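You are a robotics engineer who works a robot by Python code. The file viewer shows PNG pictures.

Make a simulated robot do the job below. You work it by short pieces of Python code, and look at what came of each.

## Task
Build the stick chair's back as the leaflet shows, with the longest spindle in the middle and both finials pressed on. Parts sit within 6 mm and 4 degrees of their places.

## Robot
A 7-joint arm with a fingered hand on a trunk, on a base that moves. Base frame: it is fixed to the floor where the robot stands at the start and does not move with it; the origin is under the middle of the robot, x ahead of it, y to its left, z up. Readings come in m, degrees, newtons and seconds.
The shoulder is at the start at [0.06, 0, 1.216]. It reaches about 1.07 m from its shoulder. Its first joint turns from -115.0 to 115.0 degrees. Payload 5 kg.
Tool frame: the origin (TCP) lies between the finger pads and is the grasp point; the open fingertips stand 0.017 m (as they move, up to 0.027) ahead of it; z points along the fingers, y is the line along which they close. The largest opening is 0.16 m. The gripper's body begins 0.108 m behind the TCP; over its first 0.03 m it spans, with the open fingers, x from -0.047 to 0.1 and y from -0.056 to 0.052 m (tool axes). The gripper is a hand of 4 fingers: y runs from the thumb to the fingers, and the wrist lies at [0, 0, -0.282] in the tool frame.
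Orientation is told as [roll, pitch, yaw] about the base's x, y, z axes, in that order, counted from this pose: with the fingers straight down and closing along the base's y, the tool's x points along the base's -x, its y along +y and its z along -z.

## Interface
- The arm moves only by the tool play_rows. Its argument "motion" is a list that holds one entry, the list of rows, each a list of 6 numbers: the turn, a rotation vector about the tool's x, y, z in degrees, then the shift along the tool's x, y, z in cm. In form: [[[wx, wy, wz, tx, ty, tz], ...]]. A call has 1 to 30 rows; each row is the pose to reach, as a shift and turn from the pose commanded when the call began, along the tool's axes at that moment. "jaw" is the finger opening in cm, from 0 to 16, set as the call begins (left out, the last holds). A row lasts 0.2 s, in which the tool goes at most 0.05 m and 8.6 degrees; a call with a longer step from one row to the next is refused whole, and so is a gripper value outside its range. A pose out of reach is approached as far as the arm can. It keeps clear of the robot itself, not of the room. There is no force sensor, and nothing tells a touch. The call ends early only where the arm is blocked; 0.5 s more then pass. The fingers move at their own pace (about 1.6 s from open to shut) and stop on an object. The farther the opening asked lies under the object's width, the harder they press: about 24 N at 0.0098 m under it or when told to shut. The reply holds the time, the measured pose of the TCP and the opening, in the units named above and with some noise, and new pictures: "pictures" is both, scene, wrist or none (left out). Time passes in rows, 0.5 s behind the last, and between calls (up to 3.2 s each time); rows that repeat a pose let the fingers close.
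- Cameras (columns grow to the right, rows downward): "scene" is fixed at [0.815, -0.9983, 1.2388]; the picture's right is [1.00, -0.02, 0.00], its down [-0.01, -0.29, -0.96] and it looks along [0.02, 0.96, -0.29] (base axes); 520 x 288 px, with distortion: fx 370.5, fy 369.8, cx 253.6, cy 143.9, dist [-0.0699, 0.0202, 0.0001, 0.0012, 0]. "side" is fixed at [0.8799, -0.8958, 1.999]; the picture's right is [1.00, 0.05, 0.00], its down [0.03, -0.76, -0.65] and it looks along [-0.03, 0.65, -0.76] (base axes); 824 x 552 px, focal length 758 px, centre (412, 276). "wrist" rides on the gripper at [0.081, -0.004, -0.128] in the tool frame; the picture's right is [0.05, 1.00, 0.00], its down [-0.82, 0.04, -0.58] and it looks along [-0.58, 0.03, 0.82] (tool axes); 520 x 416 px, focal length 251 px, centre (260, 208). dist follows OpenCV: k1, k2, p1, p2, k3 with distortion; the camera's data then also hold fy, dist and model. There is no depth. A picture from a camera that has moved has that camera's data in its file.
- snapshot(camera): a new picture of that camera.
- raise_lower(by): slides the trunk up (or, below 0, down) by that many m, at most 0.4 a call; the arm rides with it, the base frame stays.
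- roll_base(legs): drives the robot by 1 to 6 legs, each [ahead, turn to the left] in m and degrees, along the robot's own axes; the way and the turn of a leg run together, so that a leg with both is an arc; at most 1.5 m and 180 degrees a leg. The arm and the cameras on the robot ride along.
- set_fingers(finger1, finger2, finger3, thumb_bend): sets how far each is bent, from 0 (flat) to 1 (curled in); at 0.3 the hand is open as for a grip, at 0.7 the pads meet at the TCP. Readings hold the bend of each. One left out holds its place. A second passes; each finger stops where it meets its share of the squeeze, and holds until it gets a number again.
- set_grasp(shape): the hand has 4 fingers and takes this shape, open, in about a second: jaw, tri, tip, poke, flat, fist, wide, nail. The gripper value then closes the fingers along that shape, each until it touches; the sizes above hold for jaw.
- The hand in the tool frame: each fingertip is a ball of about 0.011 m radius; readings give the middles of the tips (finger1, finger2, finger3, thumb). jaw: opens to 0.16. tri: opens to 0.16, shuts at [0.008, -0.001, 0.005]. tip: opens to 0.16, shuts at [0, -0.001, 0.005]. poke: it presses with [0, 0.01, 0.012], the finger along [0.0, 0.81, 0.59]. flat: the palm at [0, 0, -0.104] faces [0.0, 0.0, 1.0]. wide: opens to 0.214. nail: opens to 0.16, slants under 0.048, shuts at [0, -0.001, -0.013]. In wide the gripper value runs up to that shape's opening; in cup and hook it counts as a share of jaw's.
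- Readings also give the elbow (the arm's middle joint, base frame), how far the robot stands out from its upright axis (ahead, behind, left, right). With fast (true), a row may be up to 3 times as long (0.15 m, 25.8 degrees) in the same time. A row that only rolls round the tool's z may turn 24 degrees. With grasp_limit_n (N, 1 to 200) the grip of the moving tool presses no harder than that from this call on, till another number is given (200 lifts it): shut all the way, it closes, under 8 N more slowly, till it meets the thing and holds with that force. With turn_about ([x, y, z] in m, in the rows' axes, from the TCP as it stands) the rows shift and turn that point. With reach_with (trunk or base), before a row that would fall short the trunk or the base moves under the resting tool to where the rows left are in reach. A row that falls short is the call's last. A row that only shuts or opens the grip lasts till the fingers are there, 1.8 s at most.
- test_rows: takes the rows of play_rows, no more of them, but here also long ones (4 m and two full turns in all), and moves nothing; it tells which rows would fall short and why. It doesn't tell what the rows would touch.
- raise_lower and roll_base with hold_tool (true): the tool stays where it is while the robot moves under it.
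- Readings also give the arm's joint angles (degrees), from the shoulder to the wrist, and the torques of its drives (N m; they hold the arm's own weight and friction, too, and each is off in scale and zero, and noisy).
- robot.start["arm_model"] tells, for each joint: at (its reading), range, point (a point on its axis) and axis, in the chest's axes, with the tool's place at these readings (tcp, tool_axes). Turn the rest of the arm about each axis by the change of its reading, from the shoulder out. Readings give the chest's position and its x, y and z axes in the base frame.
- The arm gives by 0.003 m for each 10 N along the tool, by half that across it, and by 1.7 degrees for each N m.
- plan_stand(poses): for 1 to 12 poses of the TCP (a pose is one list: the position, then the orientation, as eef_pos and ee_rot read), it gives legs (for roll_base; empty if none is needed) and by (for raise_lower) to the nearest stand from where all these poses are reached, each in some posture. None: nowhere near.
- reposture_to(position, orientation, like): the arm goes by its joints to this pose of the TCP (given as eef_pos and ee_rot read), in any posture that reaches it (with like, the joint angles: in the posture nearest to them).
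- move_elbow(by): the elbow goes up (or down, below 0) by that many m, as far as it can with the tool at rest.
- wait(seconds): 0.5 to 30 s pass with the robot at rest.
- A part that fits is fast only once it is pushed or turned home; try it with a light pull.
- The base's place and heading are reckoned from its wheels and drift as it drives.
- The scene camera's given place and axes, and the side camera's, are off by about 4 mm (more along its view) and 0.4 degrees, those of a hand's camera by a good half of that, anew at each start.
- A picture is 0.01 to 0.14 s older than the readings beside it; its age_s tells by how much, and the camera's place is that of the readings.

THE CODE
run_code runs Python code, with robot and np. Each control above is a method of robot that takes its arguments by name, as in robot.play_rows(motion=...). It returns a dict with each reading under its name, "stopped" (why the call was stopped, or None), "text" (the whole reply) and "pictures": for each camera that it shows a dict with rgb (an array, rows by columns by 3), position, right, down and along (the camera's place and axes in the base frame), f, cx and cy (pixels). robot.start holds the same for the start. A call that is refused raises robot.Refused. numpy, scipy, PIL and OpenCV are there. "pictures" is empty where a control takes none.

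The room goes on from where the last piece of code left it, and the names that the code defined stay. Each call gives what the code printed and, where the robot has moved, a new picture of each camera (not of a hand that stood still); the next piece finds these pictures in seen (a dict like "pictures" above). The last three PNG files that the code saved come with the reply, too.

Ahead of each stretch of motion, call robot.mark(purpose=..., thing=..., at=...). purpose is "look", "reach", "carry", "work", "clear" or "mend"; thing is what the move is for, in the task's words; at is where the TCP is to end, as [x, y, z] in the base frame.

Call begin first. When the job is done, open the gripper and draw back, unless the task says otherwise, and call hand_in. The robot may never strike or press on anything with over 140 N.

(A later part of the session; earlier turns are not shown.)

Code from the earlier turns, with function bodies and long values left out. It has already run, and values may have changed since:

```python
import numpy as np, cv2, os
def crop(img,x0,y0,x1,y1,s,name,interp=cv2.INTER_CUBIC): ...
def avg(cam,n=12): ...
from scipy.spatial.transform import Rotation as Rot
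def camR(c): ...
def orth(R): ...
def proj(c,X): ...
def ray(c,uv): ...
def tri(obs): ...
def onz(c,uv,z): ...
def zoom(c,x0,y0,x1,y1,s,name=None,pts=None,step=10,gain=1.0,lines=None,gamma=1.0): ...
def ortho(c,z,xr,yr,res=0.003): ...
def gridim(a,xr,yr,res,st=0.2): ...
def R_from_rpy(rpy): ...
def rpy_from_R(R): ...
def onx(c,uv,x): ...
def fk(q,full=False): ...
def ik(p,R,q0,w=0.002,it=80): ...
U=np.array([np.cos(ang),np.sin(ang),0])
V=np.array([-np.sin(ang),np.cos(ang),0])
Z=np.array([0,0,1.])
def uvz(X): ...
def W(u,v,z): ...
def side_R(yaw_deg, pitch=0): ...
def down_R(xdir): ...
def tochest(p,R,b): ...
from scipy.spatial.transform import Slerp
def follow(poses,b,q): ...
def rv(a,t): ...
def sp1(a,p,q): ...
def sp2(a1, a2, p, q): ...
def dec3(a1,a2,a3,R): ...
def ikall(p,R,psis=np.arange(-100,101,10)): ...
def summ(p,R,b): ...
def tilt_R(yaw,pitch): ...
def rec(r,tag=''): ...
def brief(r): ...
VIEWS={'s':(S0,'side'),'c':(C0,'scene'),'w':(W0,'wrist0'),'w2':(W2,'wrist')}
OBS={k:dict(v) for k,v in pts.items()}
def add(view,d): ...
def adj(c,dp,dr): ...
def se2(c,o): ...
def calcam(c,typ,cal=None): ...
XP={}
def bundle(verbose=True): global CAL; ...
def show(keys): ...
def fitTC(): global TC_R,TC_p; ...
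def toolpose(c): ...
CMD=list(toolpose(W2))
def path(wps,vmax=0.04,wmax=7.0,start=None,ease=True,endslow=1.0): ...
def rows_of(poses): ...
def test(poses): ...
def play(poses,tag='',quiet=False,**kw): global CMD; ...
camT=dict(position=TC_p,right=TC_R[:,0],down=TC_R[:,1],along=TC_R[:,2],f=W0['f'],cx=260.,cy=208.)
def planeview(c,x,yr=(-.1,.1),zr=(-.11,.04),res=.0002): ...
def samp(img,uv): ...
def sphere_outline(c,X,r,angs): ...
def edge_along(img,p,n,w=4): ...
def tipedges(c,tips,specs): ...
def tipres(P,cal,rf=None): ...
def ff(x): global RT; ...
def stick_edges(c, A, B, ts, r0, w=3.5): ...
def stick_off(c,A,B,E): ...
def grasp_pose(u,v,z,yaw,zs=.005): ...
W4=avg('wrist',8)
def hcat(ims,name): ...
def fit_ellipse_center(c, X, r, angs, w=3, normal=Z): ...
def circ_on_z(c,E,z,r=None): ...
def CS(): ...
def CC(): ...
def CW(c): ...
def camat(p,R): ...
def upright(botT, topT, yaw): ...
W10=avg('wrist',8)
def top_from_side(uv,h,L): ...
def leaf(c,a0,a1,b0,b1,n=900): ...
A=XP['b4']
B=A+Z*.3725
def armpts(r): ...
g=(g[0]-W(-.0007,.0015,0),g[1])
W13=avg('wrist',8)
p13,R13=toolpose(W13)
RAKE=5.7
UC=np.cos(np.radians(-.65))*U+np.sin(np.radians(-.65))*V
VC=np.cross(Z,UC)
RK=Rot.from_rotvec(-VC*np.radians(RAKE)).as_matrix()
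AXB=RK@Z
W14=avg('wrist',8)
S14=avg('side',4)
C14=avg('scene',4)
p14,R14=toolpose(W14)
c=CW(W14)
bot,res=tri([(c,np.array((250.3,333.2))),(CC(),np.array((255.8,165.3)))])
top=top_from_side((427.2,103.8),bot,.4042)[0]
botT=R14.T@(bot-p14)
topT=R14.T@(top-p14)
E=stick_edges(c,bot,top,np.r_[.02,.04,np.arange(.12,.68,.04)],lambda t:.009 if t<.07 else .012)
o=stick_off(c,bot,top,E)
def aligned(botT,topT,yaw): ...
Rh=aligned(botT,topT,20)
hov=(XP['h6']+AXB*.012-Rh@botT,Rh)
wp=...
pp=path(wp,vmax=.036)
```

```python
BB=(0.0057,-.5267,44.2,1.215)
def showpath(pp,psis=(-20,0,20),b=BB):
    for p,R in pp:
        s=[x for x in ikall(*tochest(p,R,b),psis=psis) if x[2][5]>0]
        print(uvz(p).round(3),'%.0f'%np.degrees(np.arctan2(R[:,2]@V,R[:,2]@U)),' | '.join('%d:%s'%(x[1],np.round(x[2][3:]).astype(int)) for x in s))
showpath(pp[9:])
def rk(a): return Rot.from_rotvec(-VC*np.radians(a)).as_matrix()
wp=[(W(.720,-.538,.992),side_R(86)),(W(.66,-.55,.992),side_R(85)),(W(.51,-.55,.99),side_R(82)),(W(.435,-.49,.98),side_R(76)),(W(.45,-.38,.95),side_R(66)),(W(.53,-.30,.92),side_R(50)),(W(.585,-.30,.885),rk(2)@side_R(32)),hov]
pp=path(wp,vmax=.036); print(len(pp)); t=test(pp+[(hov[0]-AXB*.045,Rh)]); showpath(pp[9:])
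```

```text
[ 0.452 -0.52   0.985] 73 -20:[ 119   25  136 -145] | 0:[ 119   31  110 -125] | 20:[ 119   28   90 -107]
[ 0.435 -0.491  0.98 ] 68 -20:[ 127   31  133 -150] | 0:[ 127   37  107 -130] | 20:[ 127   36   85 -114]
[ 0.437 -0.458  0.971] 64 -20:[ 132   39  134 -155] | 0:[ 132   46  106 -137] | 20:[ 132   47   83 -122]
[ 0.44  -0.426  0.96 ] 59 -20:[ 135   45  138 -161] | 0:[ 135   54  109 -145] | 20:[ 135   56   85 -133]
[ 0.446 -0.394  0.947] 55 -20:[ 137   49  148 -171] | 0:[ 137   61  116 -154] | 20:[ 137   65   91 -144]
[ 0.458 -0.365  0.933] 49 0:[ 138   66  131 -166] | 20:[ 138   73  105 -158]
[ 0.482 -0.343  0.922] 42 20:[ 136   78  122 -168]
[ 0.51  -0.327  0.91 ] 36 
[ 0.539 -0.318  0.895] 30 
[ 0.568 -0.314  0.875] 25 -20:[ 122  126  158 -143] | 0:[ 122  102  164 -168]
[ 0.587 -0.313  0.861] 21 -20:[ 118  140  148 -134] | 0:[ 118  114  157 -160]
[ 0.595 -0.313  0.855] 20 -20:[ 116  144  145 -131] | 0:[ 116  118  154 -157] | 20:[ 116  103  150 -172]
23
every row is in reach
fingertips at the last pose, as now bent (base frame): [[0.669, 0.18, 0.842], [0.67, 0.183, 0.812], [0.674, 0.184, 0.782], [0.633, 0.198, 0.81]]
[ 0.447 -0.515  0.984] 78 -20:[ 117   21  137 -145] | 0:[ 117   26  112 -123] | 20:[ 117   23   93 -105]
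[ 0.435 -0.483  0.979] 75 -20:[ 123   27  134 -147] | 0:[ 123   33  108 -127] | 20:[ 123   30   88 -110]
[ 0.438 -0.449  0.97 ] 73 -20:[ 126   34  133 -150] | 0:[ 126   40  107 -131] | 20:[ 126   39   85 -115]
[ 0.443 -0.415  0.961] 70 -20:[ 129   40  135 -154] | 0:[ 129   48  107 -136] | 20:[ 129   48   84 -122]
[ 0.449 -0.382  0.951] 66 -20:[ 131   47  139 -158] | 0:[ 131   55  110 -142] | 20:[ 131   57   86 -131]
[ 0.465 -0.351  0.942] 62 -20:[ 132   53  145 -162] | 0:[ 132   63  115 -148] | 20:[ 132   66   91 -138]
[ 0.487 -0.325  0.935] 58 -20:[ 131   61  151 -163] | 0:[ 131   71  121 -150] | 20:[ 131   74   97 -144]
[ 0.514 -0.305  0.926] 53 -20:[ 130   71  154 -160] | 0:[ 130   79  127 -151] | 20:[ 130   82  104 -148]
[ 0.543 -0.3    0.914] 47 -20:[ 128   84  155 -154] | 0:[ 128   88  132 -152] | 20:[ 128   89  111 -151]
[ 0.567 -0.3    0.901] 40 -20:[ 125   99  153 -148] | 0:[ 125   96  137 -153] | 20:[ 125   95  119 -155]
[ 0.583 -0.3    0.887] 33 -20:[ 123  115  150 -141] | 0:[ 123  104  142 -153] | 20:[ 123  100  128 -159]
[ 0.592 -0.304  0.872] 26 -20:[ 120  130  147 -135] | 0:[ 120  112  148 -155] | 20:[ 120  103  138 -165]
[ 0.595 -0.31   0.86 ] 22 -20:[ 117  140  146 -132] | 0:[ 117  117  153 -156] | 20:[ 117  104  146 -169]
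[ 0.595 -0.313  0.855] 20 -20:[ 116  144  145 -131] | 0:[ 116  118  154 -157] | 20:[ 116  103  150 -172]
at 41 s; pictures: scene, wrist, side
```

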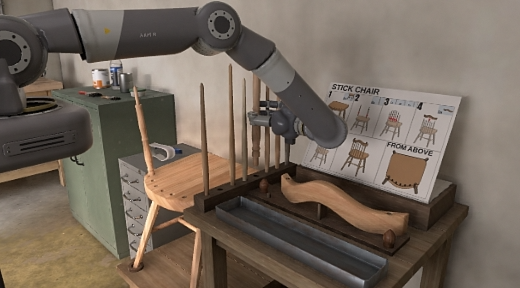

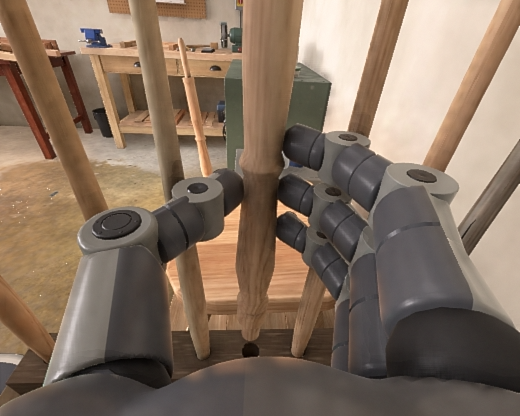

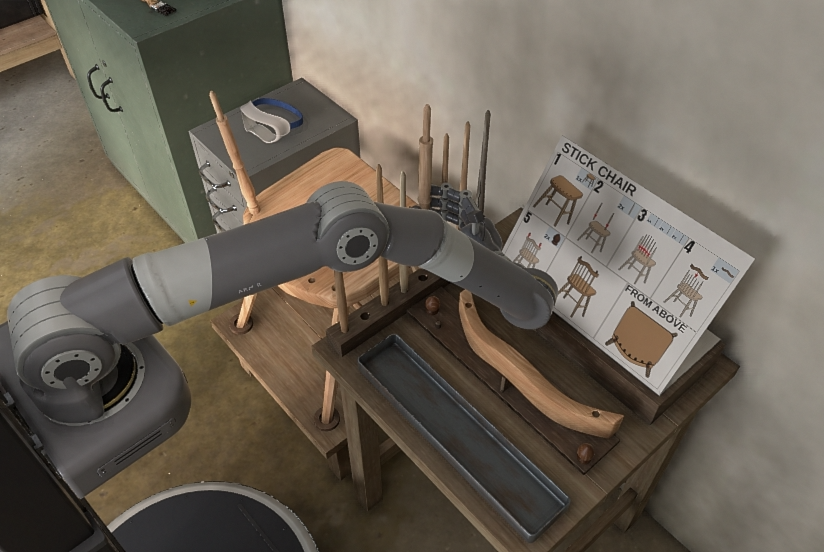

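```python
def seg(a,b,r0,r1=None,n=6):
    r1=r0 if r1 is None else r1
    return [np.r_[np.array(a)+(np.array(b)-np.array(a))*t,r0+(r1-r0)*t] for t in np.linspace(0,1,n)]
def handspheres(op):
    yt=op/2+.0105; k=(yt-.031)/.059; S=[]
    dip=(.048+k*.035 if k>0 else yt+.018,-.016-max(k,0)*.008); pip=(.0606+k*.010,-.054)
    for x in(-.03,0,.03):
        S+=seg((x,yt,.006),(x,*dip),.011,n=4)+seg((x,*dip),(x,*pip),.0115,.013,n=4)+seg((x,*pip),(x,.045,-.115),.013,.016,n=5)
    yt=-op/2-.0125; k=(-yt-.0336)/.058; dip=(-.0423-k*.042,-.0165); pip=(-.0657-k*.004,-.051)
    S+=seg((0,yt,.004),(0,*dip),.013,n=4)+seg((0,*dip),(0,*pip),.013,.016,n=4)+seg((0,*pip),(0,-.04,-.115),.016,.017,n=5)
    for x in(-.025,0,.025):
        for y in(-.03,0,.03): S+=[np.array([x,y,-.132,.028]),np.array([x,y,-.15,.028])]
    S+=seg((0,0,-.17),(0,0,-.282),.05,.06)+seg((.06,0,-.14),(.085,0,-.14),.025,n=2)
    return np.array(S)
STICKS={'t%d'%i:(XP['b%d'%i].copy(),XP['t%d'%i].copy(),.008) for i in(0,2,3,5,6,7)}
STICKS['P0']=(XP['h0'].copy(),XP['P0top'].copy(),.014)
BOX={'table':((.452,-1.08,0),(1.03,-.443,.742)),'rack':((.485,-.515,.74),(.91,-.46,.785)),'seat':((.54,-.36,.63),(.92,.07,.675)),'rail':((.66,-.985,.74),(.77,-.58,.838)),'f0':((.678,-.569,.74),(.715,-.532,.798)),'f1':((.654,-.996,.74),(.69,-.96,.798)),'tray':((.48,-1.05,.74),(.6,-.53,.768)),'stand':((.825,-1.01,.74),(1.02,-.57,.812))}
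def dist_all(S):
    P=S[:,:3];r=S[:,3]; out={}
    for k,(a,b,rr) in STICKS.items():
        d=b-a; t=np.clip((P-a)@d/(d@d),0,1); out[k]=(np.linalg.norm(P-a-t[:,None]*d,axis=1)-r-rr).min()
    Q=uvz(P)
    for k,(lo,hi) in BOX.items(): out[k]=(np.linalg.norm(np.maximum(0,np.maximum(np.array(lo)-Q,Q-np.array(hi))),axis=1)-r).min()
    o=XP['lfBL']; ex=XP['lfBR']-o; ey=XP['lfTL']-o; a=np.clip((P-o)@ex/(ex@ex),0,1); b=np.clip((P-o)@ey/(ey@ey),0,1)
    out['leaf']=(np.linalg.norm(P-o-a[:,None]*ex-b[:,None]*ey,axis=1)-r).min()
    return out
def clear(pp,op,held=None,lim=.03,psis=(-20,0,20),skip=(),arm=True):
    HS=handspheres(op); dense=[]
    prev=tuple(CMD) if np.linalg.norm(pp[0][0]-CMD[0])<.06 else pp[0]
    for i,(p,R) in enumerate(pp):
        sl=Slerp([0,1],Rot.from_matrix([prev[1],R]))
        for s in(.33,.67,1): dense.append((i,prev[0]+(p-prev[0])*s,sl(s).as_matrix(),s==1))
        prev=(p,R)
    best={}
    Rb=Rot.from_euler('z',BB[2],degrees=True).as_matrix()
    for i,p,R,e in dense:
        groups={'hand':np.c_[HS[:,:3]@R.T+p,HS[:,3]]}
        if held is not None: groups['held']=np.c_[held[:,:3]@R.T+p,held[:,3]]
        if e and arm:
            S=[]
            for x in ikall(*tochest(p,R,BB),psis=psis):
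                if x[2][5]>0:
                    J=(Rb@fk(x[2],True)[2].T).T+W(BB[0],BB[1],BB[3]); S+=seg(J[5],J[4],.052,n=8)+seg(J[3],J[3],.07,n=1)+seg(J[4],J[3],.05,.06,n=3)+seg(J[3],J[1],.06,n=8)
            if S: groups['arm']=np.array(S)
        for g,S in groups.items():
            for k,d in dist_all(S).items():
                if k not in skip and d<best.get((g,k),(9,))[0]: best[(g,k)]=(d,i)
    print('clear:',', '.join('%s-%s %.0fmm@%d'%(g,k,d*1000,i) for (g,k),(d,i) in sorted(best.items(),key=lambda x:x[1][0]) if d<lim))
held=np.array(seg(botT+[.008,0,0],topT,.009,.009,n=20)+seg(botT+[.045,0,0],topT-[.08,0,0],.014,n=16))
clear(pp+[(hov[0]-AXB*.045,Rh)],.021,held,lim=.05)
```

```text
clear: held-seat -9mm@23, hand-t3 6mm@0, hand-t5 10mm@0, arm-t0 11mm@23, hand-t0 17mm@12, held-f0 23mm@2, held-t5 27mm@0, held-rail 27mm@3, held-t3 30mm@0, hand-table 31mm@23, held-t2 33mm@4, held-t0 33mm@8, hand-t2 34mm@3, held-rack 34mm@0, hand-rack 41mm@23, held-tray 49mm@8
at 41 s; pictures: none, as the robot has not moved
```

```python
wp=[(W(.720,-.538,.992),side_R(86)),(W(.66,-.55,.992),side_R(85)),(W(.51,-.552,.99),side_R(82)),(W(.43,-.49,.98),side_R(76)),(W(.445,-.38,.95),side_R(66)),(W(.53,-.30,.92),side_R(50)),(W(.585,-.30,.885),rk(2)@side_R(32)),(hov[0]-W(0,.001,0),hov[1])]
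pp=path(wp,vmax=.036); t=robot.test_rows(motion=[rows_of(pp)]); assert t['text'].startswith('every'),t['text']
r=play(pp,'carry2')
W15=avg('wrist',10); S15=avg('side',4); C15=avg('scene',4); p15,R15=toolpose(W15)
b=p15+R15@botT; t=p15+R15@topT; print(uvz(b),uvz(t),uvz(XP['h6']),uvz(armpts(r)))
hcat([zoom(W15,225,305,280,365,12,step=5,pts=proj(CW(W15),[XP['h6'],b])),zoom(S15,280,130,360,310,5,step=10,pts=proj(CS(),[XP['h6'],b,t])),zoom(C15,170,80,215,210,7,step=10,pts=proj(CC(),[XP['h6'],b,t]))],'a.png')
```

```text
stopped None t 45.6 pos [0.6477, 0.1819, 0.8556] uvz [ 0.595  -0.3139  0.8556] rot [151.9, 84.2, 35.5] open 0.0203 
 q [-6.3, 87.4, 11.4, 114.5, 102.9, 150.6, -171.7] tq [-0.6, -27.09, 2.15, 2.0, -0.49, 0.58, -0.39] 
 tips [[0.0297, 0.0193, 0.0063], [0.0001, 0.0192, 0.0063], [-0.0297, 0.0196, 0.0062], [0.0002, -0.0224, 0.0044]] chest [0.3661, -0.3782, 1.2231] base [0.3667, -0.378, 44.2]
 err uvz mm [-0.65  0.97  0.77] rot uvz deg [0.09 0.05 0.31] 
[ 0.6166 -0.3124  0.6867] [ 0.5768 -0.3128  1.089 ] [ 0.6186 -0.3128  0.674 ] [[ 0.0652 -0.5256  1.1232]
 [ 0.0652 -0.5256  1.2232]
 [ 0.1802 -0.5115  1.2285]
 [ 0.4496 -0.4706  1.202 ]
 [ 0.4361 -0.4461  1.0732]
 [ 0.331  -0.4106  0.83  ]
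 [ 0.3964 -0.3864  0.8363]]
at 46 s; pictures: scene, wrist, side, a.png
```

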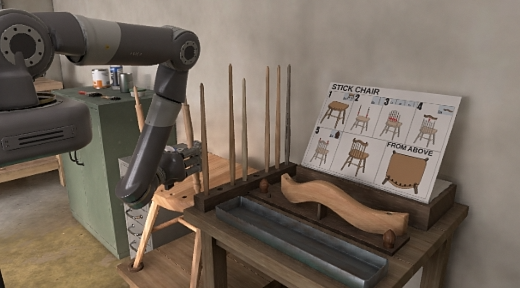

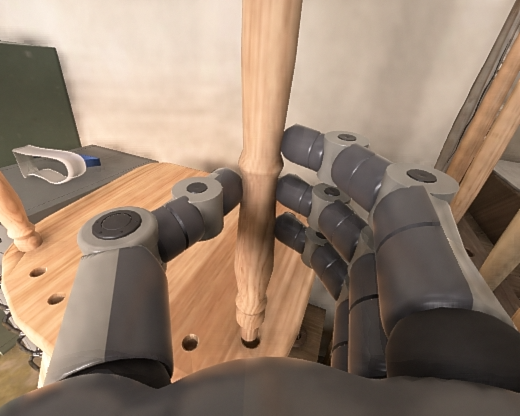

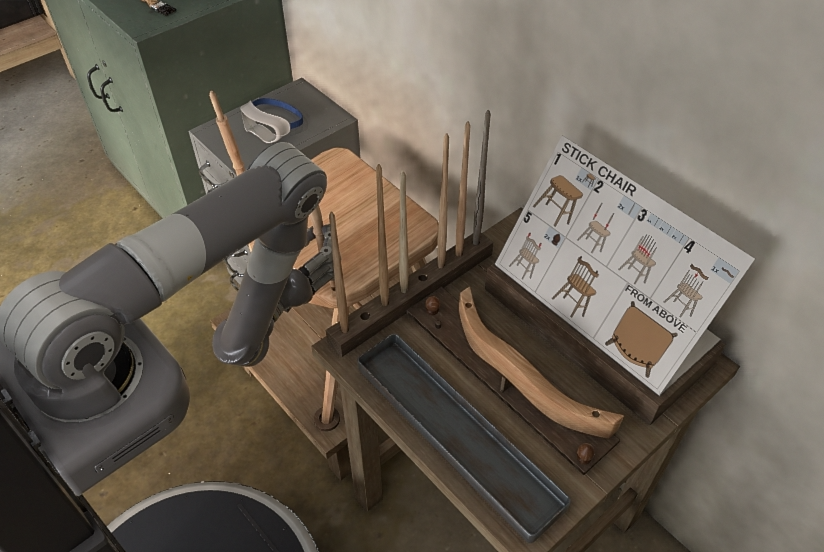

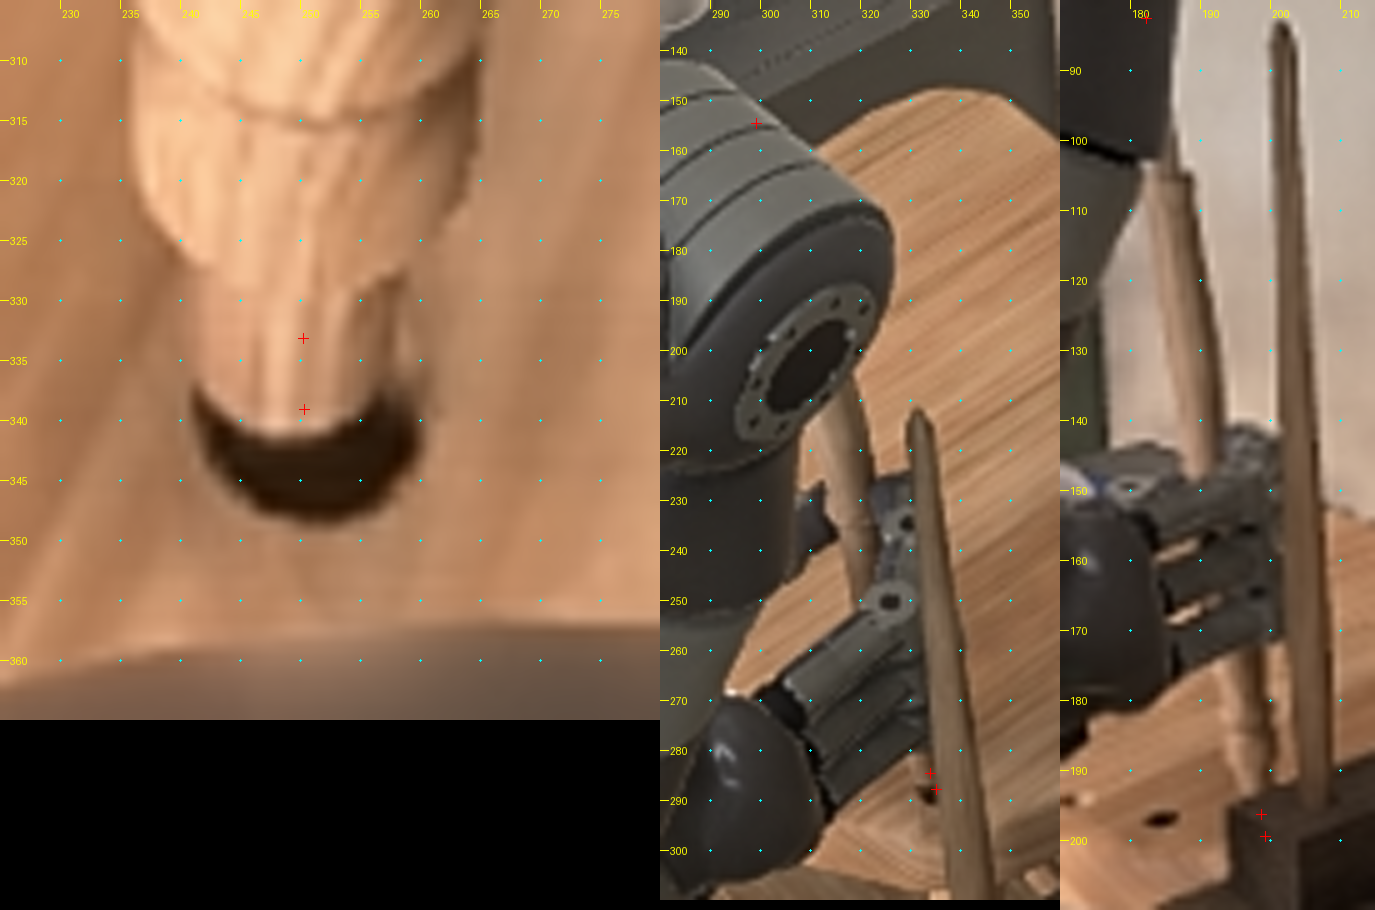

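```python
VIEWS['w15']=(W15,'wrist'); add('w15',dict(h6=(250.7,339.4,.4)))
bundle(False); show(['h5','h6'])
def retip(c,uv,botT):
    # tip in the tool frame: on the ray through uv, at the same distance along the tool's x
    ct=CW(camT); return onx(ct,uv,botT[0])
botT=retip(W15,(249.2,333.2),botT); print(botT)
robot.mark(purpose='work',thing='second post',at=W(.600,-.313,.812).round(3).tolist())
d=XP['h6']+AXB*.001-(p15+R15@botT); print(uvz(d))
pp=path([(CMD[0]+d,CMD[1])],vmax=.007); test(pp+[(pp[-1][0]-AXB*.035,pp[-1][1])])
r=play(pp,'mouth2')
W16=avg('wrist',8); p16,R16=toolpose(W16); print('tip',uvz(p16+R16@botT),uvz(armpts(r))[3:5])
hcat([zoom(W16,225,305,280,365,12,step=5,pts=proj(CW(W16),[XP['h6'],p16+R16@botT]))],'a.png')
```

```text
h5 [ 0.5925 -0.2585  0.6744] [0.6 1.  1.2]
h6 [ 0.6184 -0.3131  0.6743] [0.5 0.6 1. ]
[-0.1703 -0.0015  0.0057]
[ 0.002  -0.0018 -0.0114]
every row is in reach
fingertips at the last pose, as now bent (base frame): [[0.671, 0.18, 0.84], [0.672, 0.182, 0.81], [0.676, 0.183, 0.781], [0.635, 0.198, 0.808]]
stopped None t 46.5 pos [0.6486, 0.183, 0.8445] uvz [ 0.5964 -0.3137  0.8445] rot [152.0, 84.2, 35.5] open 0.0203 
 q [-6.2, 88.9, 11.3, 112.7, 103.3, 149.9, -170.9] tq [-0.73, -26.77, 1.79, 1.88, -0.5, 0.45, -0.28] 
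 tips [[0.0297, 0.0193, 0.0063], [0.0001, 0.0192, 0.0063], [-0.0297, 0.0196, 0.0062], [0.0002, -0.0224, 0.0044]] chest [0.3659, -0.3779, 1.2229] base [0.3667, -0.3781, 44.2]
 err uvz mm [-0.62  3.3   0.82] rot uvz deg [0.05 0.01 0.13] 
tip [ 0.6184 -0.311   0.6753] [[ 0.4491 -0.4711  1.1917]
 [ 0.4364 -0.4466  1.0628]]
at 47 s; pictures: scene, wrist, side, a.png
```

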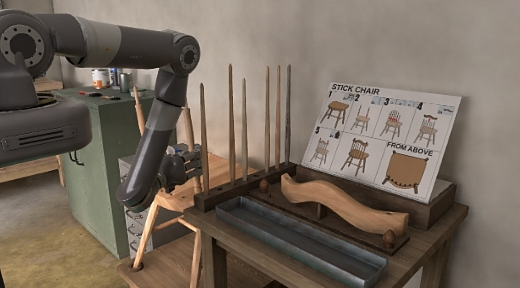

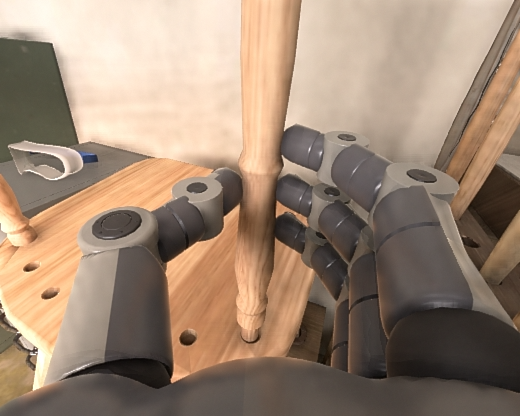

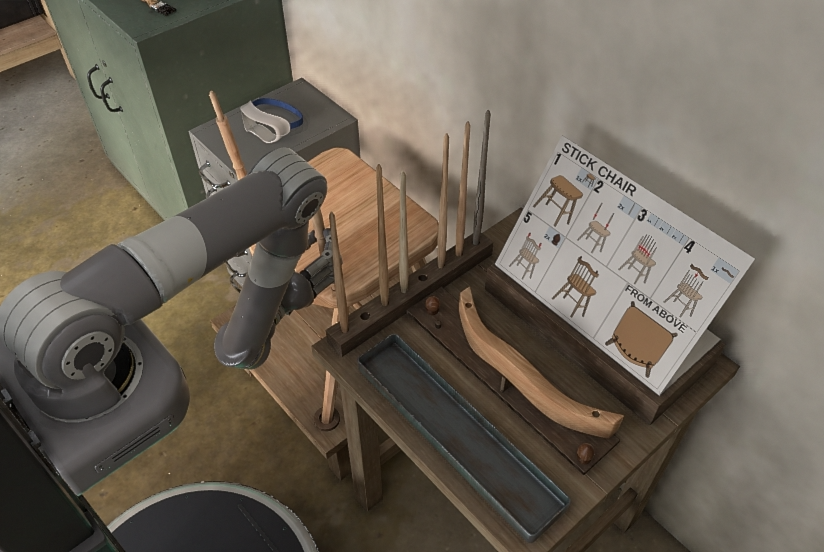

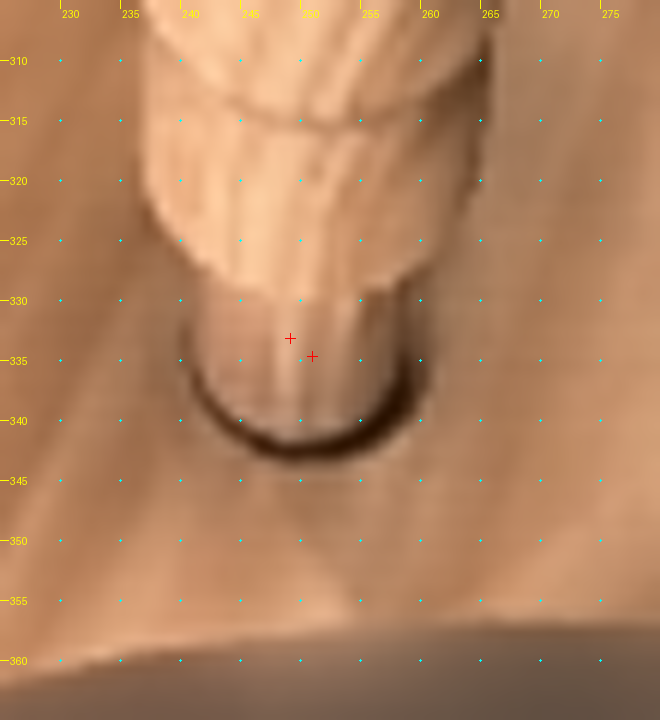

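```python
d=-AXB*.0335+W(0,-.0012,0)
r=play(path([(CMD[0]+d,CMD[1])],vmax=.007),'push2')
W17=avg('wrist',8); p17,R17=toolpose(W17); print('tip',uvz(p17+R17@botT),(p17+R17@botT-XP['h6'])@AXB)
hcat([zoom(W17,220,285,290,355,10,step=5,pts=proj(CW(W17),[XP['h6']])),zoom(W17,200,100,330,260,5,step=10),zoom(W16,200,100,330,260,5,step=10)],'a.png')
```

```text
stopped None t 48.4 pos [0.6527, 0.1853, 0.8127] uvz [ 0.601  -0.3149  0.8127] rot [153.0, 84.2, 36.6] open 0.0203 
 q [-6.1, 93.2, 10.9, 107.3, 104.4, 147.4, -168.5] tq [-1.03, -19.55, -0.13, 3.46, 0.07, -0.1, -0.37] 
 tips [[0.0297, 0.0193, 0.0063], [0.0001, 0.0192, 0.0063], [-0.0297, 0.0196, 0.0062], [0.0002, -0.0224, 0.0044]] chest [0.3665, -0.3789, 1.2227] base [0.3667, -0.3781, 44.2]
 err uvz mm [0.06 2.99 4.59] rot uvz deg [ 0.23 -0.18  0.15] 
tip [ 0.6229 -0.312   0.6459] -0.028740649226347875
at 48 s; pictures: scene, wrist, side, a.png
```

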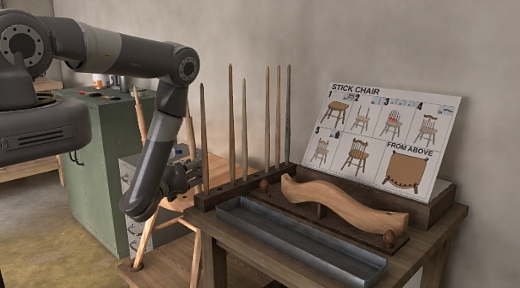

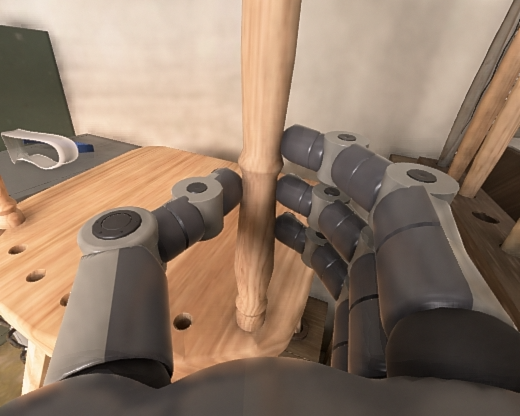

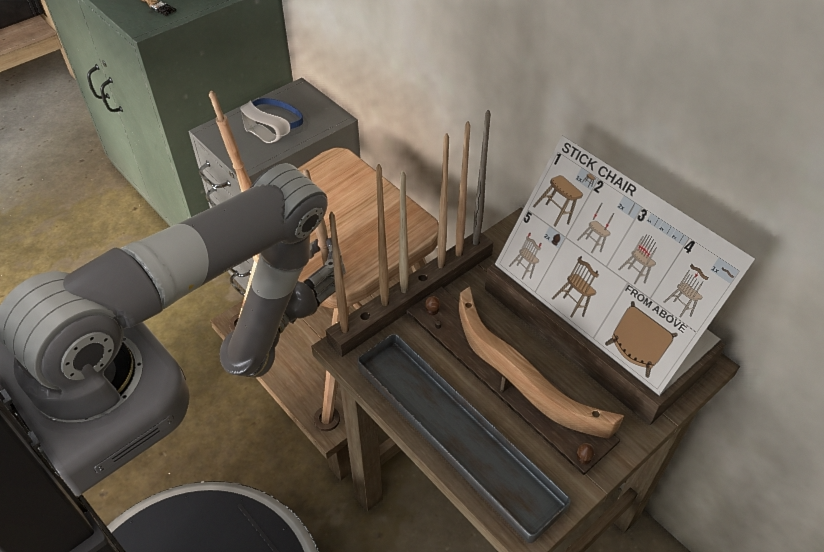

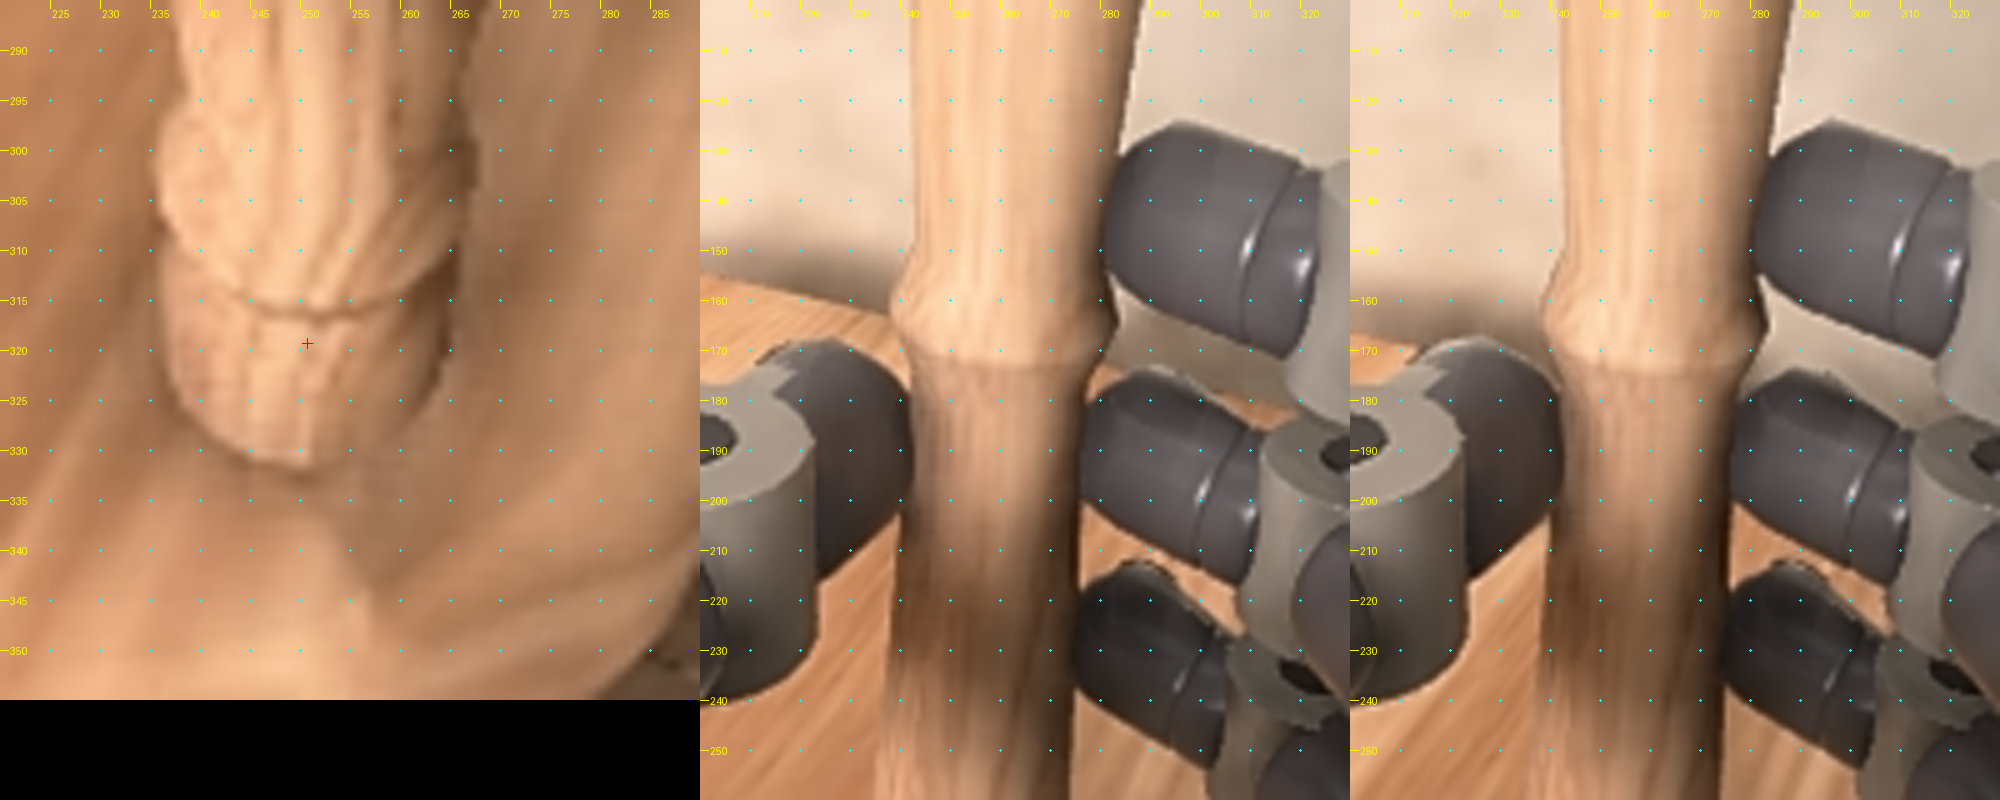

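```python
def near_edge(c,X,R,r=.0138):
    cc=CW(c); yaw=np.degrees(np.arctan2(R[:,2]@V,R[:,2]@U))
    E=fit_ellipse_center(cc,X,r,yaw+180+np.arange(-70,71,10),w=2.5); Pn=np.array([onz(cc,e,X[2]) for e in E]); return E,np.linalg.norm(Pn-X,axis=1)*1000
ims=[]
for c,k in((W4,'b1'),(W13,'b4'),(W10,'h0'),(W17,'h6')):
    E,d=near_edge(c,XP[k],toolpose(c)[1]); print(k,d.round(1),np.median(d[4:11])); ims.append(zoom(c,230,300,275,345,10,pts=E,step=0))
hcat(ims,'a.png')
```

```text
b1 [13.4 13.4 13.2 12.9 15.3 14.5 12.6 12.7 12.6 12.9 12.9 12.9 13.1 13.  13.1] 12.909950146296922
b4 [12.2 12.1 12.1 12.1 12.1 12.1 12.2 12.1 12.2 12.3 12.5 12.9 13.3 13.6 14.1] 12.163706787302203
h0 [12.8 12.8 13.  13.  13.1 13.1 13.1 13.  13.1 12.8 12.9 12.7 12.3 13.4 13.4] 13.064439833984084
h6 [13.2 13.1 12.8 12.7 12.6 12.6 12.2 12.4 12.  13.1 12.  13.5 12.5 12.5 12.6] 12.429784794958996
at 48 s; pictures: a.png
```

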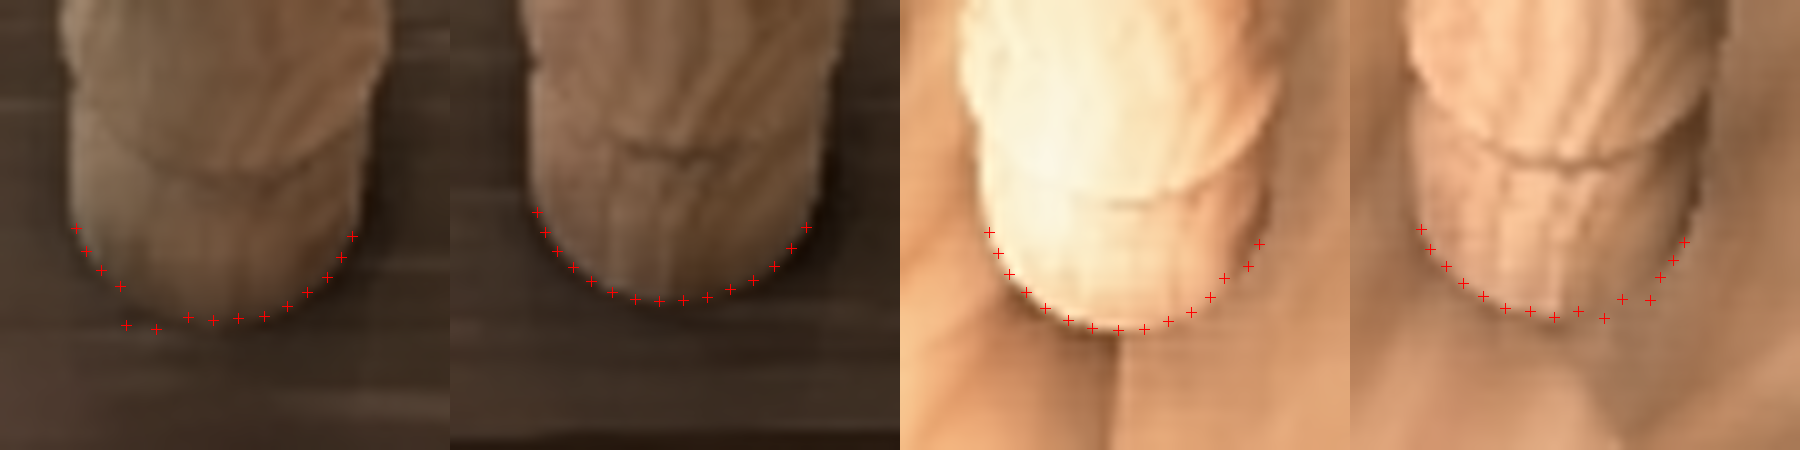

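```python
STICKS['P6']=(XP['h6'].copy(),XP['h6']+AXB*.376,.014)
R=CMD[1]; p=CMD[0]
def b_at(i,z): 
    a,b=XP['b%d'%i],XP['t%d'%i]; return a+(b-a)*(z-a[2])/(b[2]-a[2])
print([uvz(b_at(i,.922)).round(4) for i in range(8)])
q=uvz(b_at(0,.922)); g=grasp_pose(q[0],q[1],.922,60,.004); pre=(g[0]-g[1][:,2]*.045,g[1])
wp=[(p-R[:,2]*.04+Z*.008+V*.002,rk(4)@side_R(25)),(W(.53,-.32,.865),rk(1)@side_R(42)),(W(.465,-.36,.90),side_R(60)),(W(.432,-.46,.918),side_R(64)),(W(.455,-.525,.922),side_R(62)),pre]
pp=path(wp,vmax=.038); print(len(pp)); test(pp+[g]); clear(pp,.034,lim=.04,psis=(0,17)); showpath(pp,(0,17))
```

```text
[array([ 0.517 , -0.4889,  0.922 ]), array([ 0.569 , -0.4892,  0.922 ]), array([ 0.6205, -0.4896,  0.922 ]), array([ 0.6728, -0.4902,  0.922 ]), array([ 0.7242, -0.4906,  0.922 ]), array([ 0.7767, -0.4913,  0.922 ]), array([ 0.8274, -0.4922,  0.922 ]), array([ 0.8786, -0.4936,  0.922 ])]
14
every row is in reach
fingertips at the last pose, as now bent (base frame): [[0.73, 0.008, 0.952], [0.729, 0.008, 0.922], [0.73, 0.008, 0.892], [0.69, -0.004, 0.922]]
clear: hand-P6 1mm@0, arm-t0 11mm@0, hand-table 20mm@1, hand-rack 24mm@2, hand-t0 24mm@8
[ 0.585 -0.322  0.811] 22 0:[ 111  111  158 -161] | 17:[ 111  100  152 -171]
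[ 0.559 -0.328  0.817] 26 
[ 0.546 -0.324  0.837] 33 0:[ 120   87  158 -170] | 17:[ 120   88  140 -169]
[ 0.535 -0.32   0.859] 40 0:[ 123   84  146 -165] | 17:[ 123   86  127 -163]
[ 0.517 -0.323  0.874] 47 0:[ 125   79  137 -161] | 17:[ 125   81  117 -157]
[ 0.494 -0.335  0.887] 53 0:[ 127   72  127 -157] | 17:[ 127   75  106 -151]
[ 0.468 -0.357  0.899] 60 0:[ 128   64  118 -151] | 17:[ 128   67   97 -144]
[ 0.45  -0.387  0.908] 62 0:[ 128   58  112 -148] | 17:[ 128   59   91 -138]
[ 0.438 -0.422  0.914] 63 0:[ 127   52  107 -144] | 17:[ 127   52   87 -133]
[ 0.432 -0.458  0.918] 64 0:[ 126   46  105 -139] | 17:[ 126   45   86 -127]
[ 0.438 -0.495  0.92 ] 63 0:[ 123   42  105 -135] | 17:[ 123   41   87 -122]
[ 0.456 -0.526  0.922] 62 0:[ 119   41  106 -132] | 17:[ 119   39   88 -119]
[ 0.481 -0.531  0.922] 61 0:[ 117   43  108 -130] | 17:[ 117   41   89 -118]
[ 0.493 -0.531  0.922] 60 0:[ 116   44  108 -130] | 17:[ 116   43   90 -118]
at 48 s; pictures: scene, wrist, side
```

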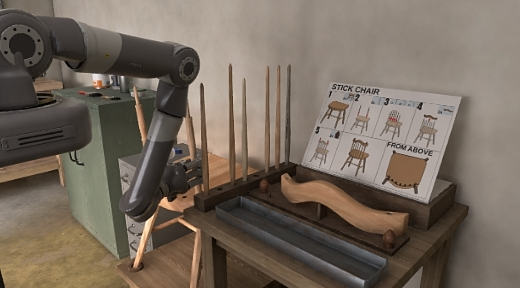

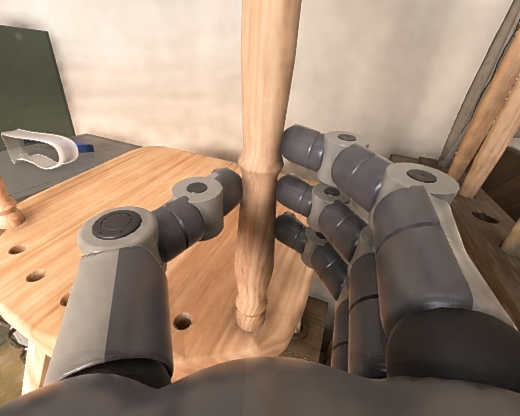

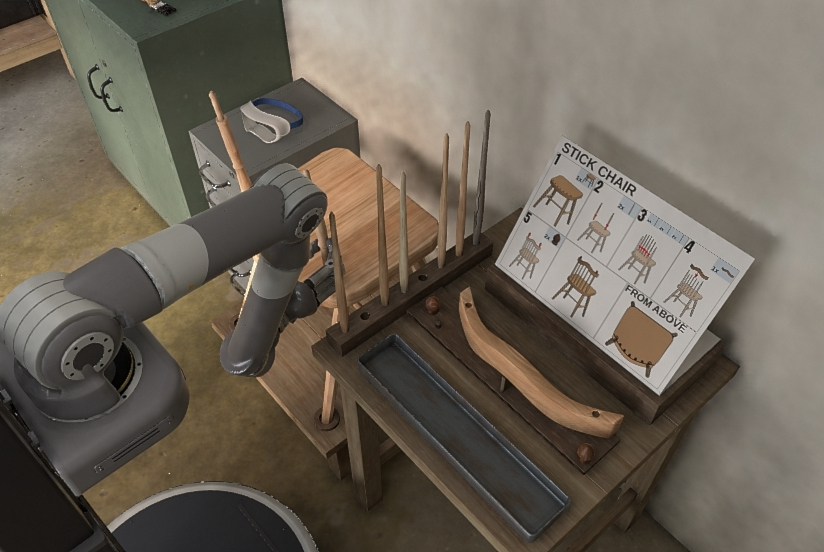

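```python
wp=[(p-R[:,2]*.03+Z*.018+V*.003,rk(3)@side_R(27)),(W(.54,-.315,.875),side_R(44)),(W(.468,-.355,.905),side_R(61)),(W(.432,-.46,.918),side_R(64)),(W(.455,-.525,.922),side_R(62)),pre]
pp=[tuple(CMD)]+path(wp,vmax=.038); t=robot.test_rows(motion=[rows_of(pp)]); assert t['text'].startswith('every'),t['text']
clear(pp,.036,lim=.04,psis=(0,17))
robot.mark(purpose='clear',thing='second post',at=W(.54,-.315,.875).round(3).tolist())
r=play(pp[:1],'rel2',jaw=3.6)
robot.mark(purpose='reach',thing='first short spindle',at=g[0].round(3).tolist())
r=play(pp[1:],'pre3')
W18=avg('wrist',10); S18=avg('side',4); C18=avg('scene',4)
c=CW(W18); A=XP['b0']; B=XP['t0']
E=stick_edges(c,A,B,np.arange(.05,.75,.05),.008); o=stick_off(c,A,B,E); print(np.c_[A[2]+o[:,0]*(B[2]-A[2]),o[:,1:3]*1000,o[:,3]].round(3))
hcat([zoom(W18,150,0,370,365,3,pts=list(proj(c,[XP['b%d'%i] for i in range(4)]))+[e[1] for e in E]+[e[2] for e in E],step=20),zoom(S18,280,140,350,310,6,pts=proj(CS(),[XP['h6'],XP['h6']+XP['P0top']-XP['h0']]))],'a.png')
```

```text
clear: hand-P6 2mm@0, arm-t0 13mm@2, hand-t0 24mm@9, hand-rack 24mm@2, hand-table 26mm@1
stopped None t 49.9 pos [0.6534, 0.184, 0.8093] uvz [ 0.6006 -0.3163  0.8093] rot [152.1, 84.3, 35.8] open 0.0365 
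 q [-6.1, 93.6, 10.8, 107.1, 104.5, 147.3, -168.3] tq [-0.99, -25.68, 1.67, 1.77, -0.43, 0.72, -0.38] 
 tips [[0.0305, 0.0291, 0.0058], [0.0001, 0.0282, 0.0065], [-0.0304, 0.0285, 0.0057], [0.0001, -0.0297, 0.0041]] chest [0.3664, -0.3777, 1.2227] base [0.3667, -0.378, 44.2]
 err uvz mm [0.46 2.83 0.94] rot uvz deg [0.26 0.03 0.24] 
stopped None t 53.2 pos [0.723, -0.0467, 0.9217] uvz [ 0.4923 -0.5316  0.9217] rot [-31.2, 89.8, -107.4] open 0.0353 
 q [26.2, 72.5, -14.3, 114.7, 41.2, 129.9, -143.8] tq [-1.48, -26.95, -2.63, 0.66, -0.17, 1.14, -0.4] 
 tips [[0.0299, 0.0294, 0.0062], [0.0001, 0.0282, 0.0065], [-0.03, 0.0289, 0.0074], [0.0001, -0.0297, 0.0041]] chest [0.3661, -0.3778, 1.2249] base [0.3667, -0.3781, 44.2]
 err uvz mm [ 0.21  1.22 -0.4 ] rot uvz deg [0.03 0.21 0.38] 
[[  0.8     1.291  14.428  12.325]
 [  0.817   1.889  14.109  12.463]
 [  0.833  -1.208  13.54   31.183]
 [  0.849  -0.677  14.63   19.242]
 [  0.865  -0.681  15.665  46.997]
 [  0.882   0.856  18.127  53.172]
 [  0.898   0.877  17.403  87.803]
 [  0.914   0.912  16.668  83.801]
 [  0.931   1.058  16.029  53.959]
 [  0.947   1.52   16.155  26.558]
 [  0.963   1.167  14.501 106.84 ]
 [  0.979   1.036  14.368  37.664]
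 [  0.996   0.641  13.952   7.788]
 [  1.012   0.112  14.254   1.815]]
at 53 s; pictures: scene, wrist, side, a.png
```

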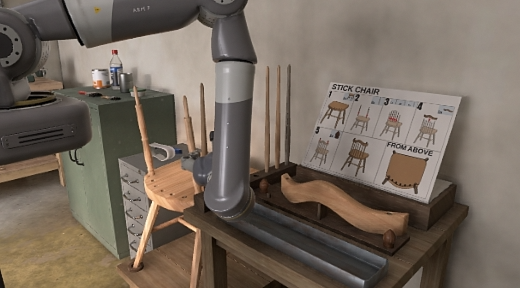

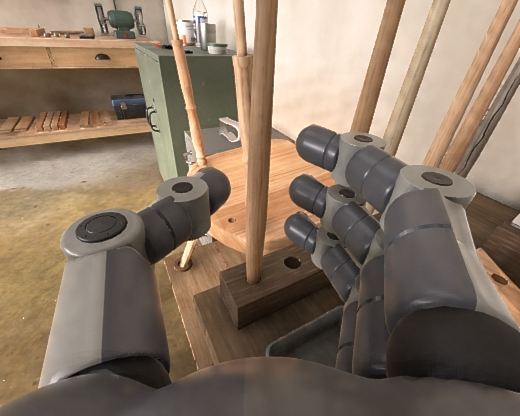

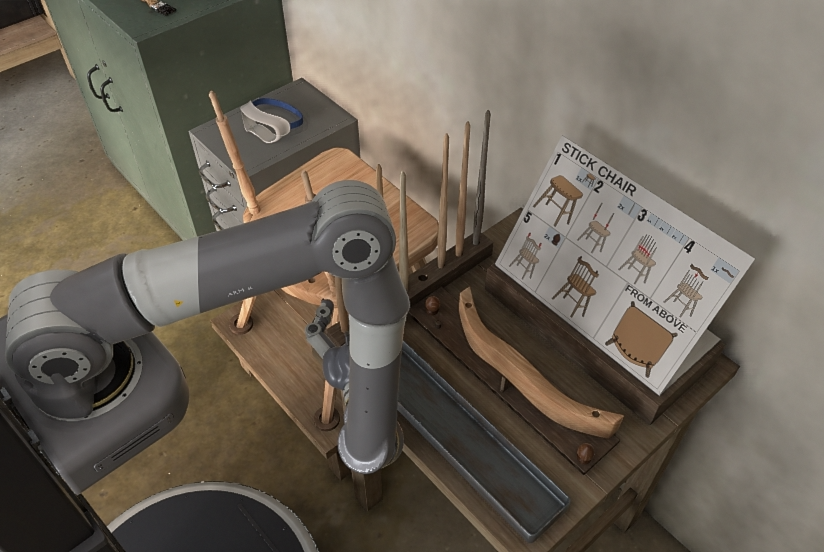

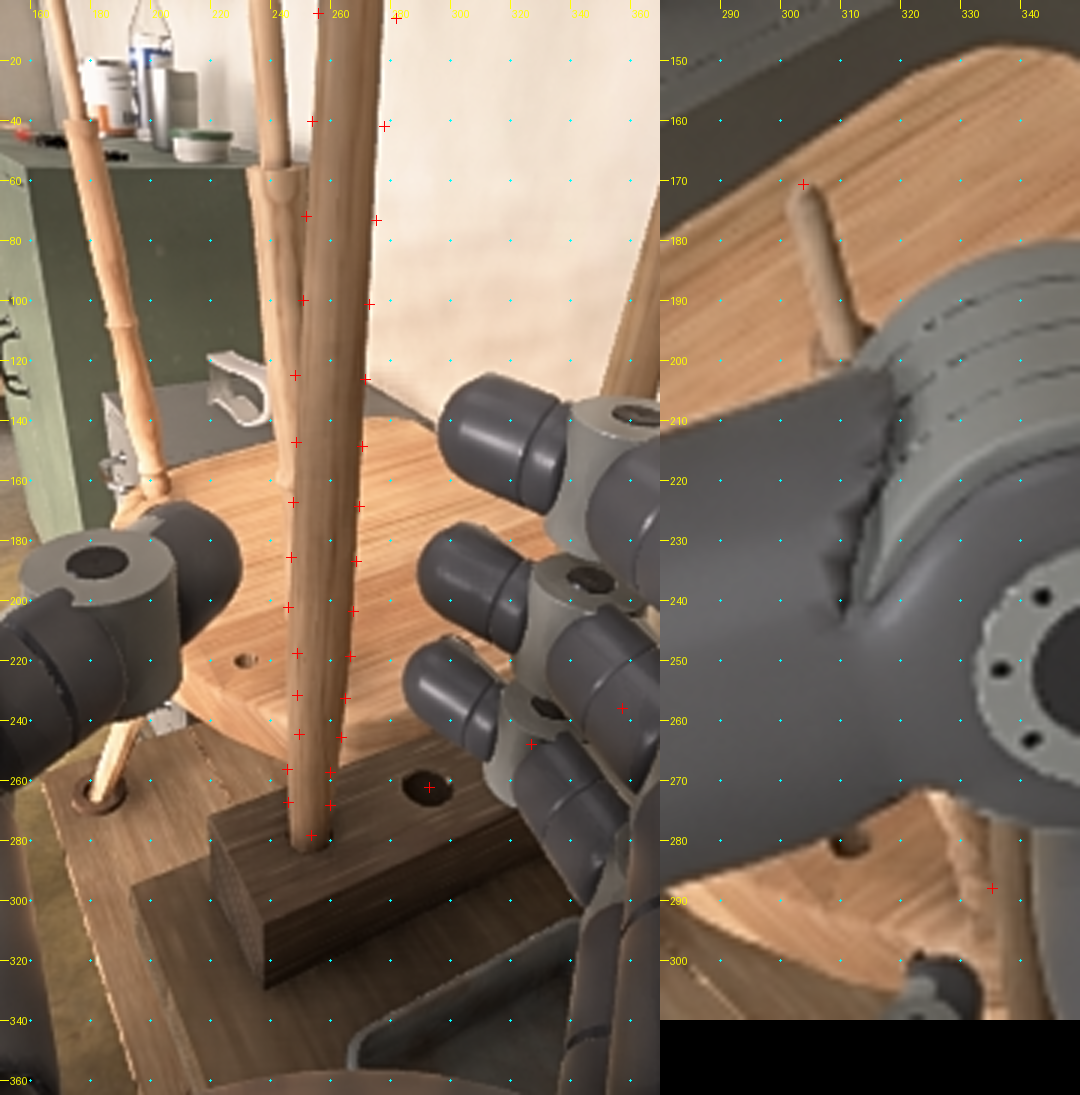

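```python
VIEWS['w18']=(W18,'wrist'); add('w18',dict(b1=(292.4,262.6,.5),rackA=(238.2,307.0,.6),rackB=(219.8,272.6,.6),P0sh=(177.0,40.3,.5)))
def pick(i,yaw,lat,z=.922,lift=.065,jaw=None,name='',zs=.004):
    q=uvz(b_at(i,z)); g=grasp_pose(q[0],q[1],z,yaw,zs)
    err=toolpose(last['pictures']['wrist'])[0]-CMD[0]; err[2]=0
    g=(g[0]-g[1][:,1]*lat-err,g[1])
    kw={} if jaw is None else dict(jaw=jaw)
    r=play(path([g],vmax=.018),'in',quiet=True,**kw); p,R=toolpose(r['pictures']['wrist']); print('stick in tool',R.T@(b_at(i,z)-R[:,1]*lat-p))
    r=play([tuple(CMD)],'close',quiet=True,jaw=0); print(r['opening'],r['fingertips'])
    globals()['GRIP']=toolpose(r['pictures']['wrist'])
    return r
r=pick(0,60,.00095)
robot.mark(purpose='carry',thing='first short spindle',at=W(.58,-.04,.83).round(3).tolist())
r=play(path([(CMD[0]+Z*.06,CMD[1])],vmax=.018),'lift3')
W19=avg('wrist',8); S19=avg('side',4); C19=avg('scene',4)
hcat([zoom(W19,225,290,280,365,10,gamma=.7,step=5),zoom(S19,315,170,345,220,14,step=5),zoom(C19,190,50,215,90,14,step=5,gamma=.8),zoom(C19,195,165,220,205,14,step=5,gamma=.8)],'a.png')
```

```text
err uvz mm [-0.28  1.86 -0.03] rot uvz deg [0.02 0.21 0.3 ] 
stick in tool [0.     0.0008 0.0037]
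 err uvz mm [-0.34  1.74 -0.08] rot uvz deg [-0.01  0.22  0.29] 
0.0142 [[0.0304, 0.0162, 0.0063], [0.0008, 0.0162, 0.0052], [-0.0306, 0.0181, 0.0071], [0.0, -0.0222, 0.0053]]
stopped None t 57.6 pos [0.7113, -0.0029, 0.9827] uvz [ 0.514  -0.4917  0.9827] rot [145.4, 89.8, 69.1] open 0.013 
 q [19.2, 62.6, -15.1, 122.6, 46.0, 130.5, -140.9] tq [-0.11, -25.55, -2.98, -0.45, -0.13, 1.51, -0.37] 
 tips [[0.0302, 0.0137, 0.007], [-0.0001, 0.0146, 0.0061], [-0.0302, 0.0161, 0.006], [0.0004, -0.0189, 0.0027]] chest [0.3666, -0.3781, 1.2226] base [0.3667, -0.378, 44.2]
 err uvz mm [0.75 3.4  0.71] rot uvz deg [ 0.16 -0.01  0.16]
at 58 s; pictures: scene, wrist, side, a.png
```

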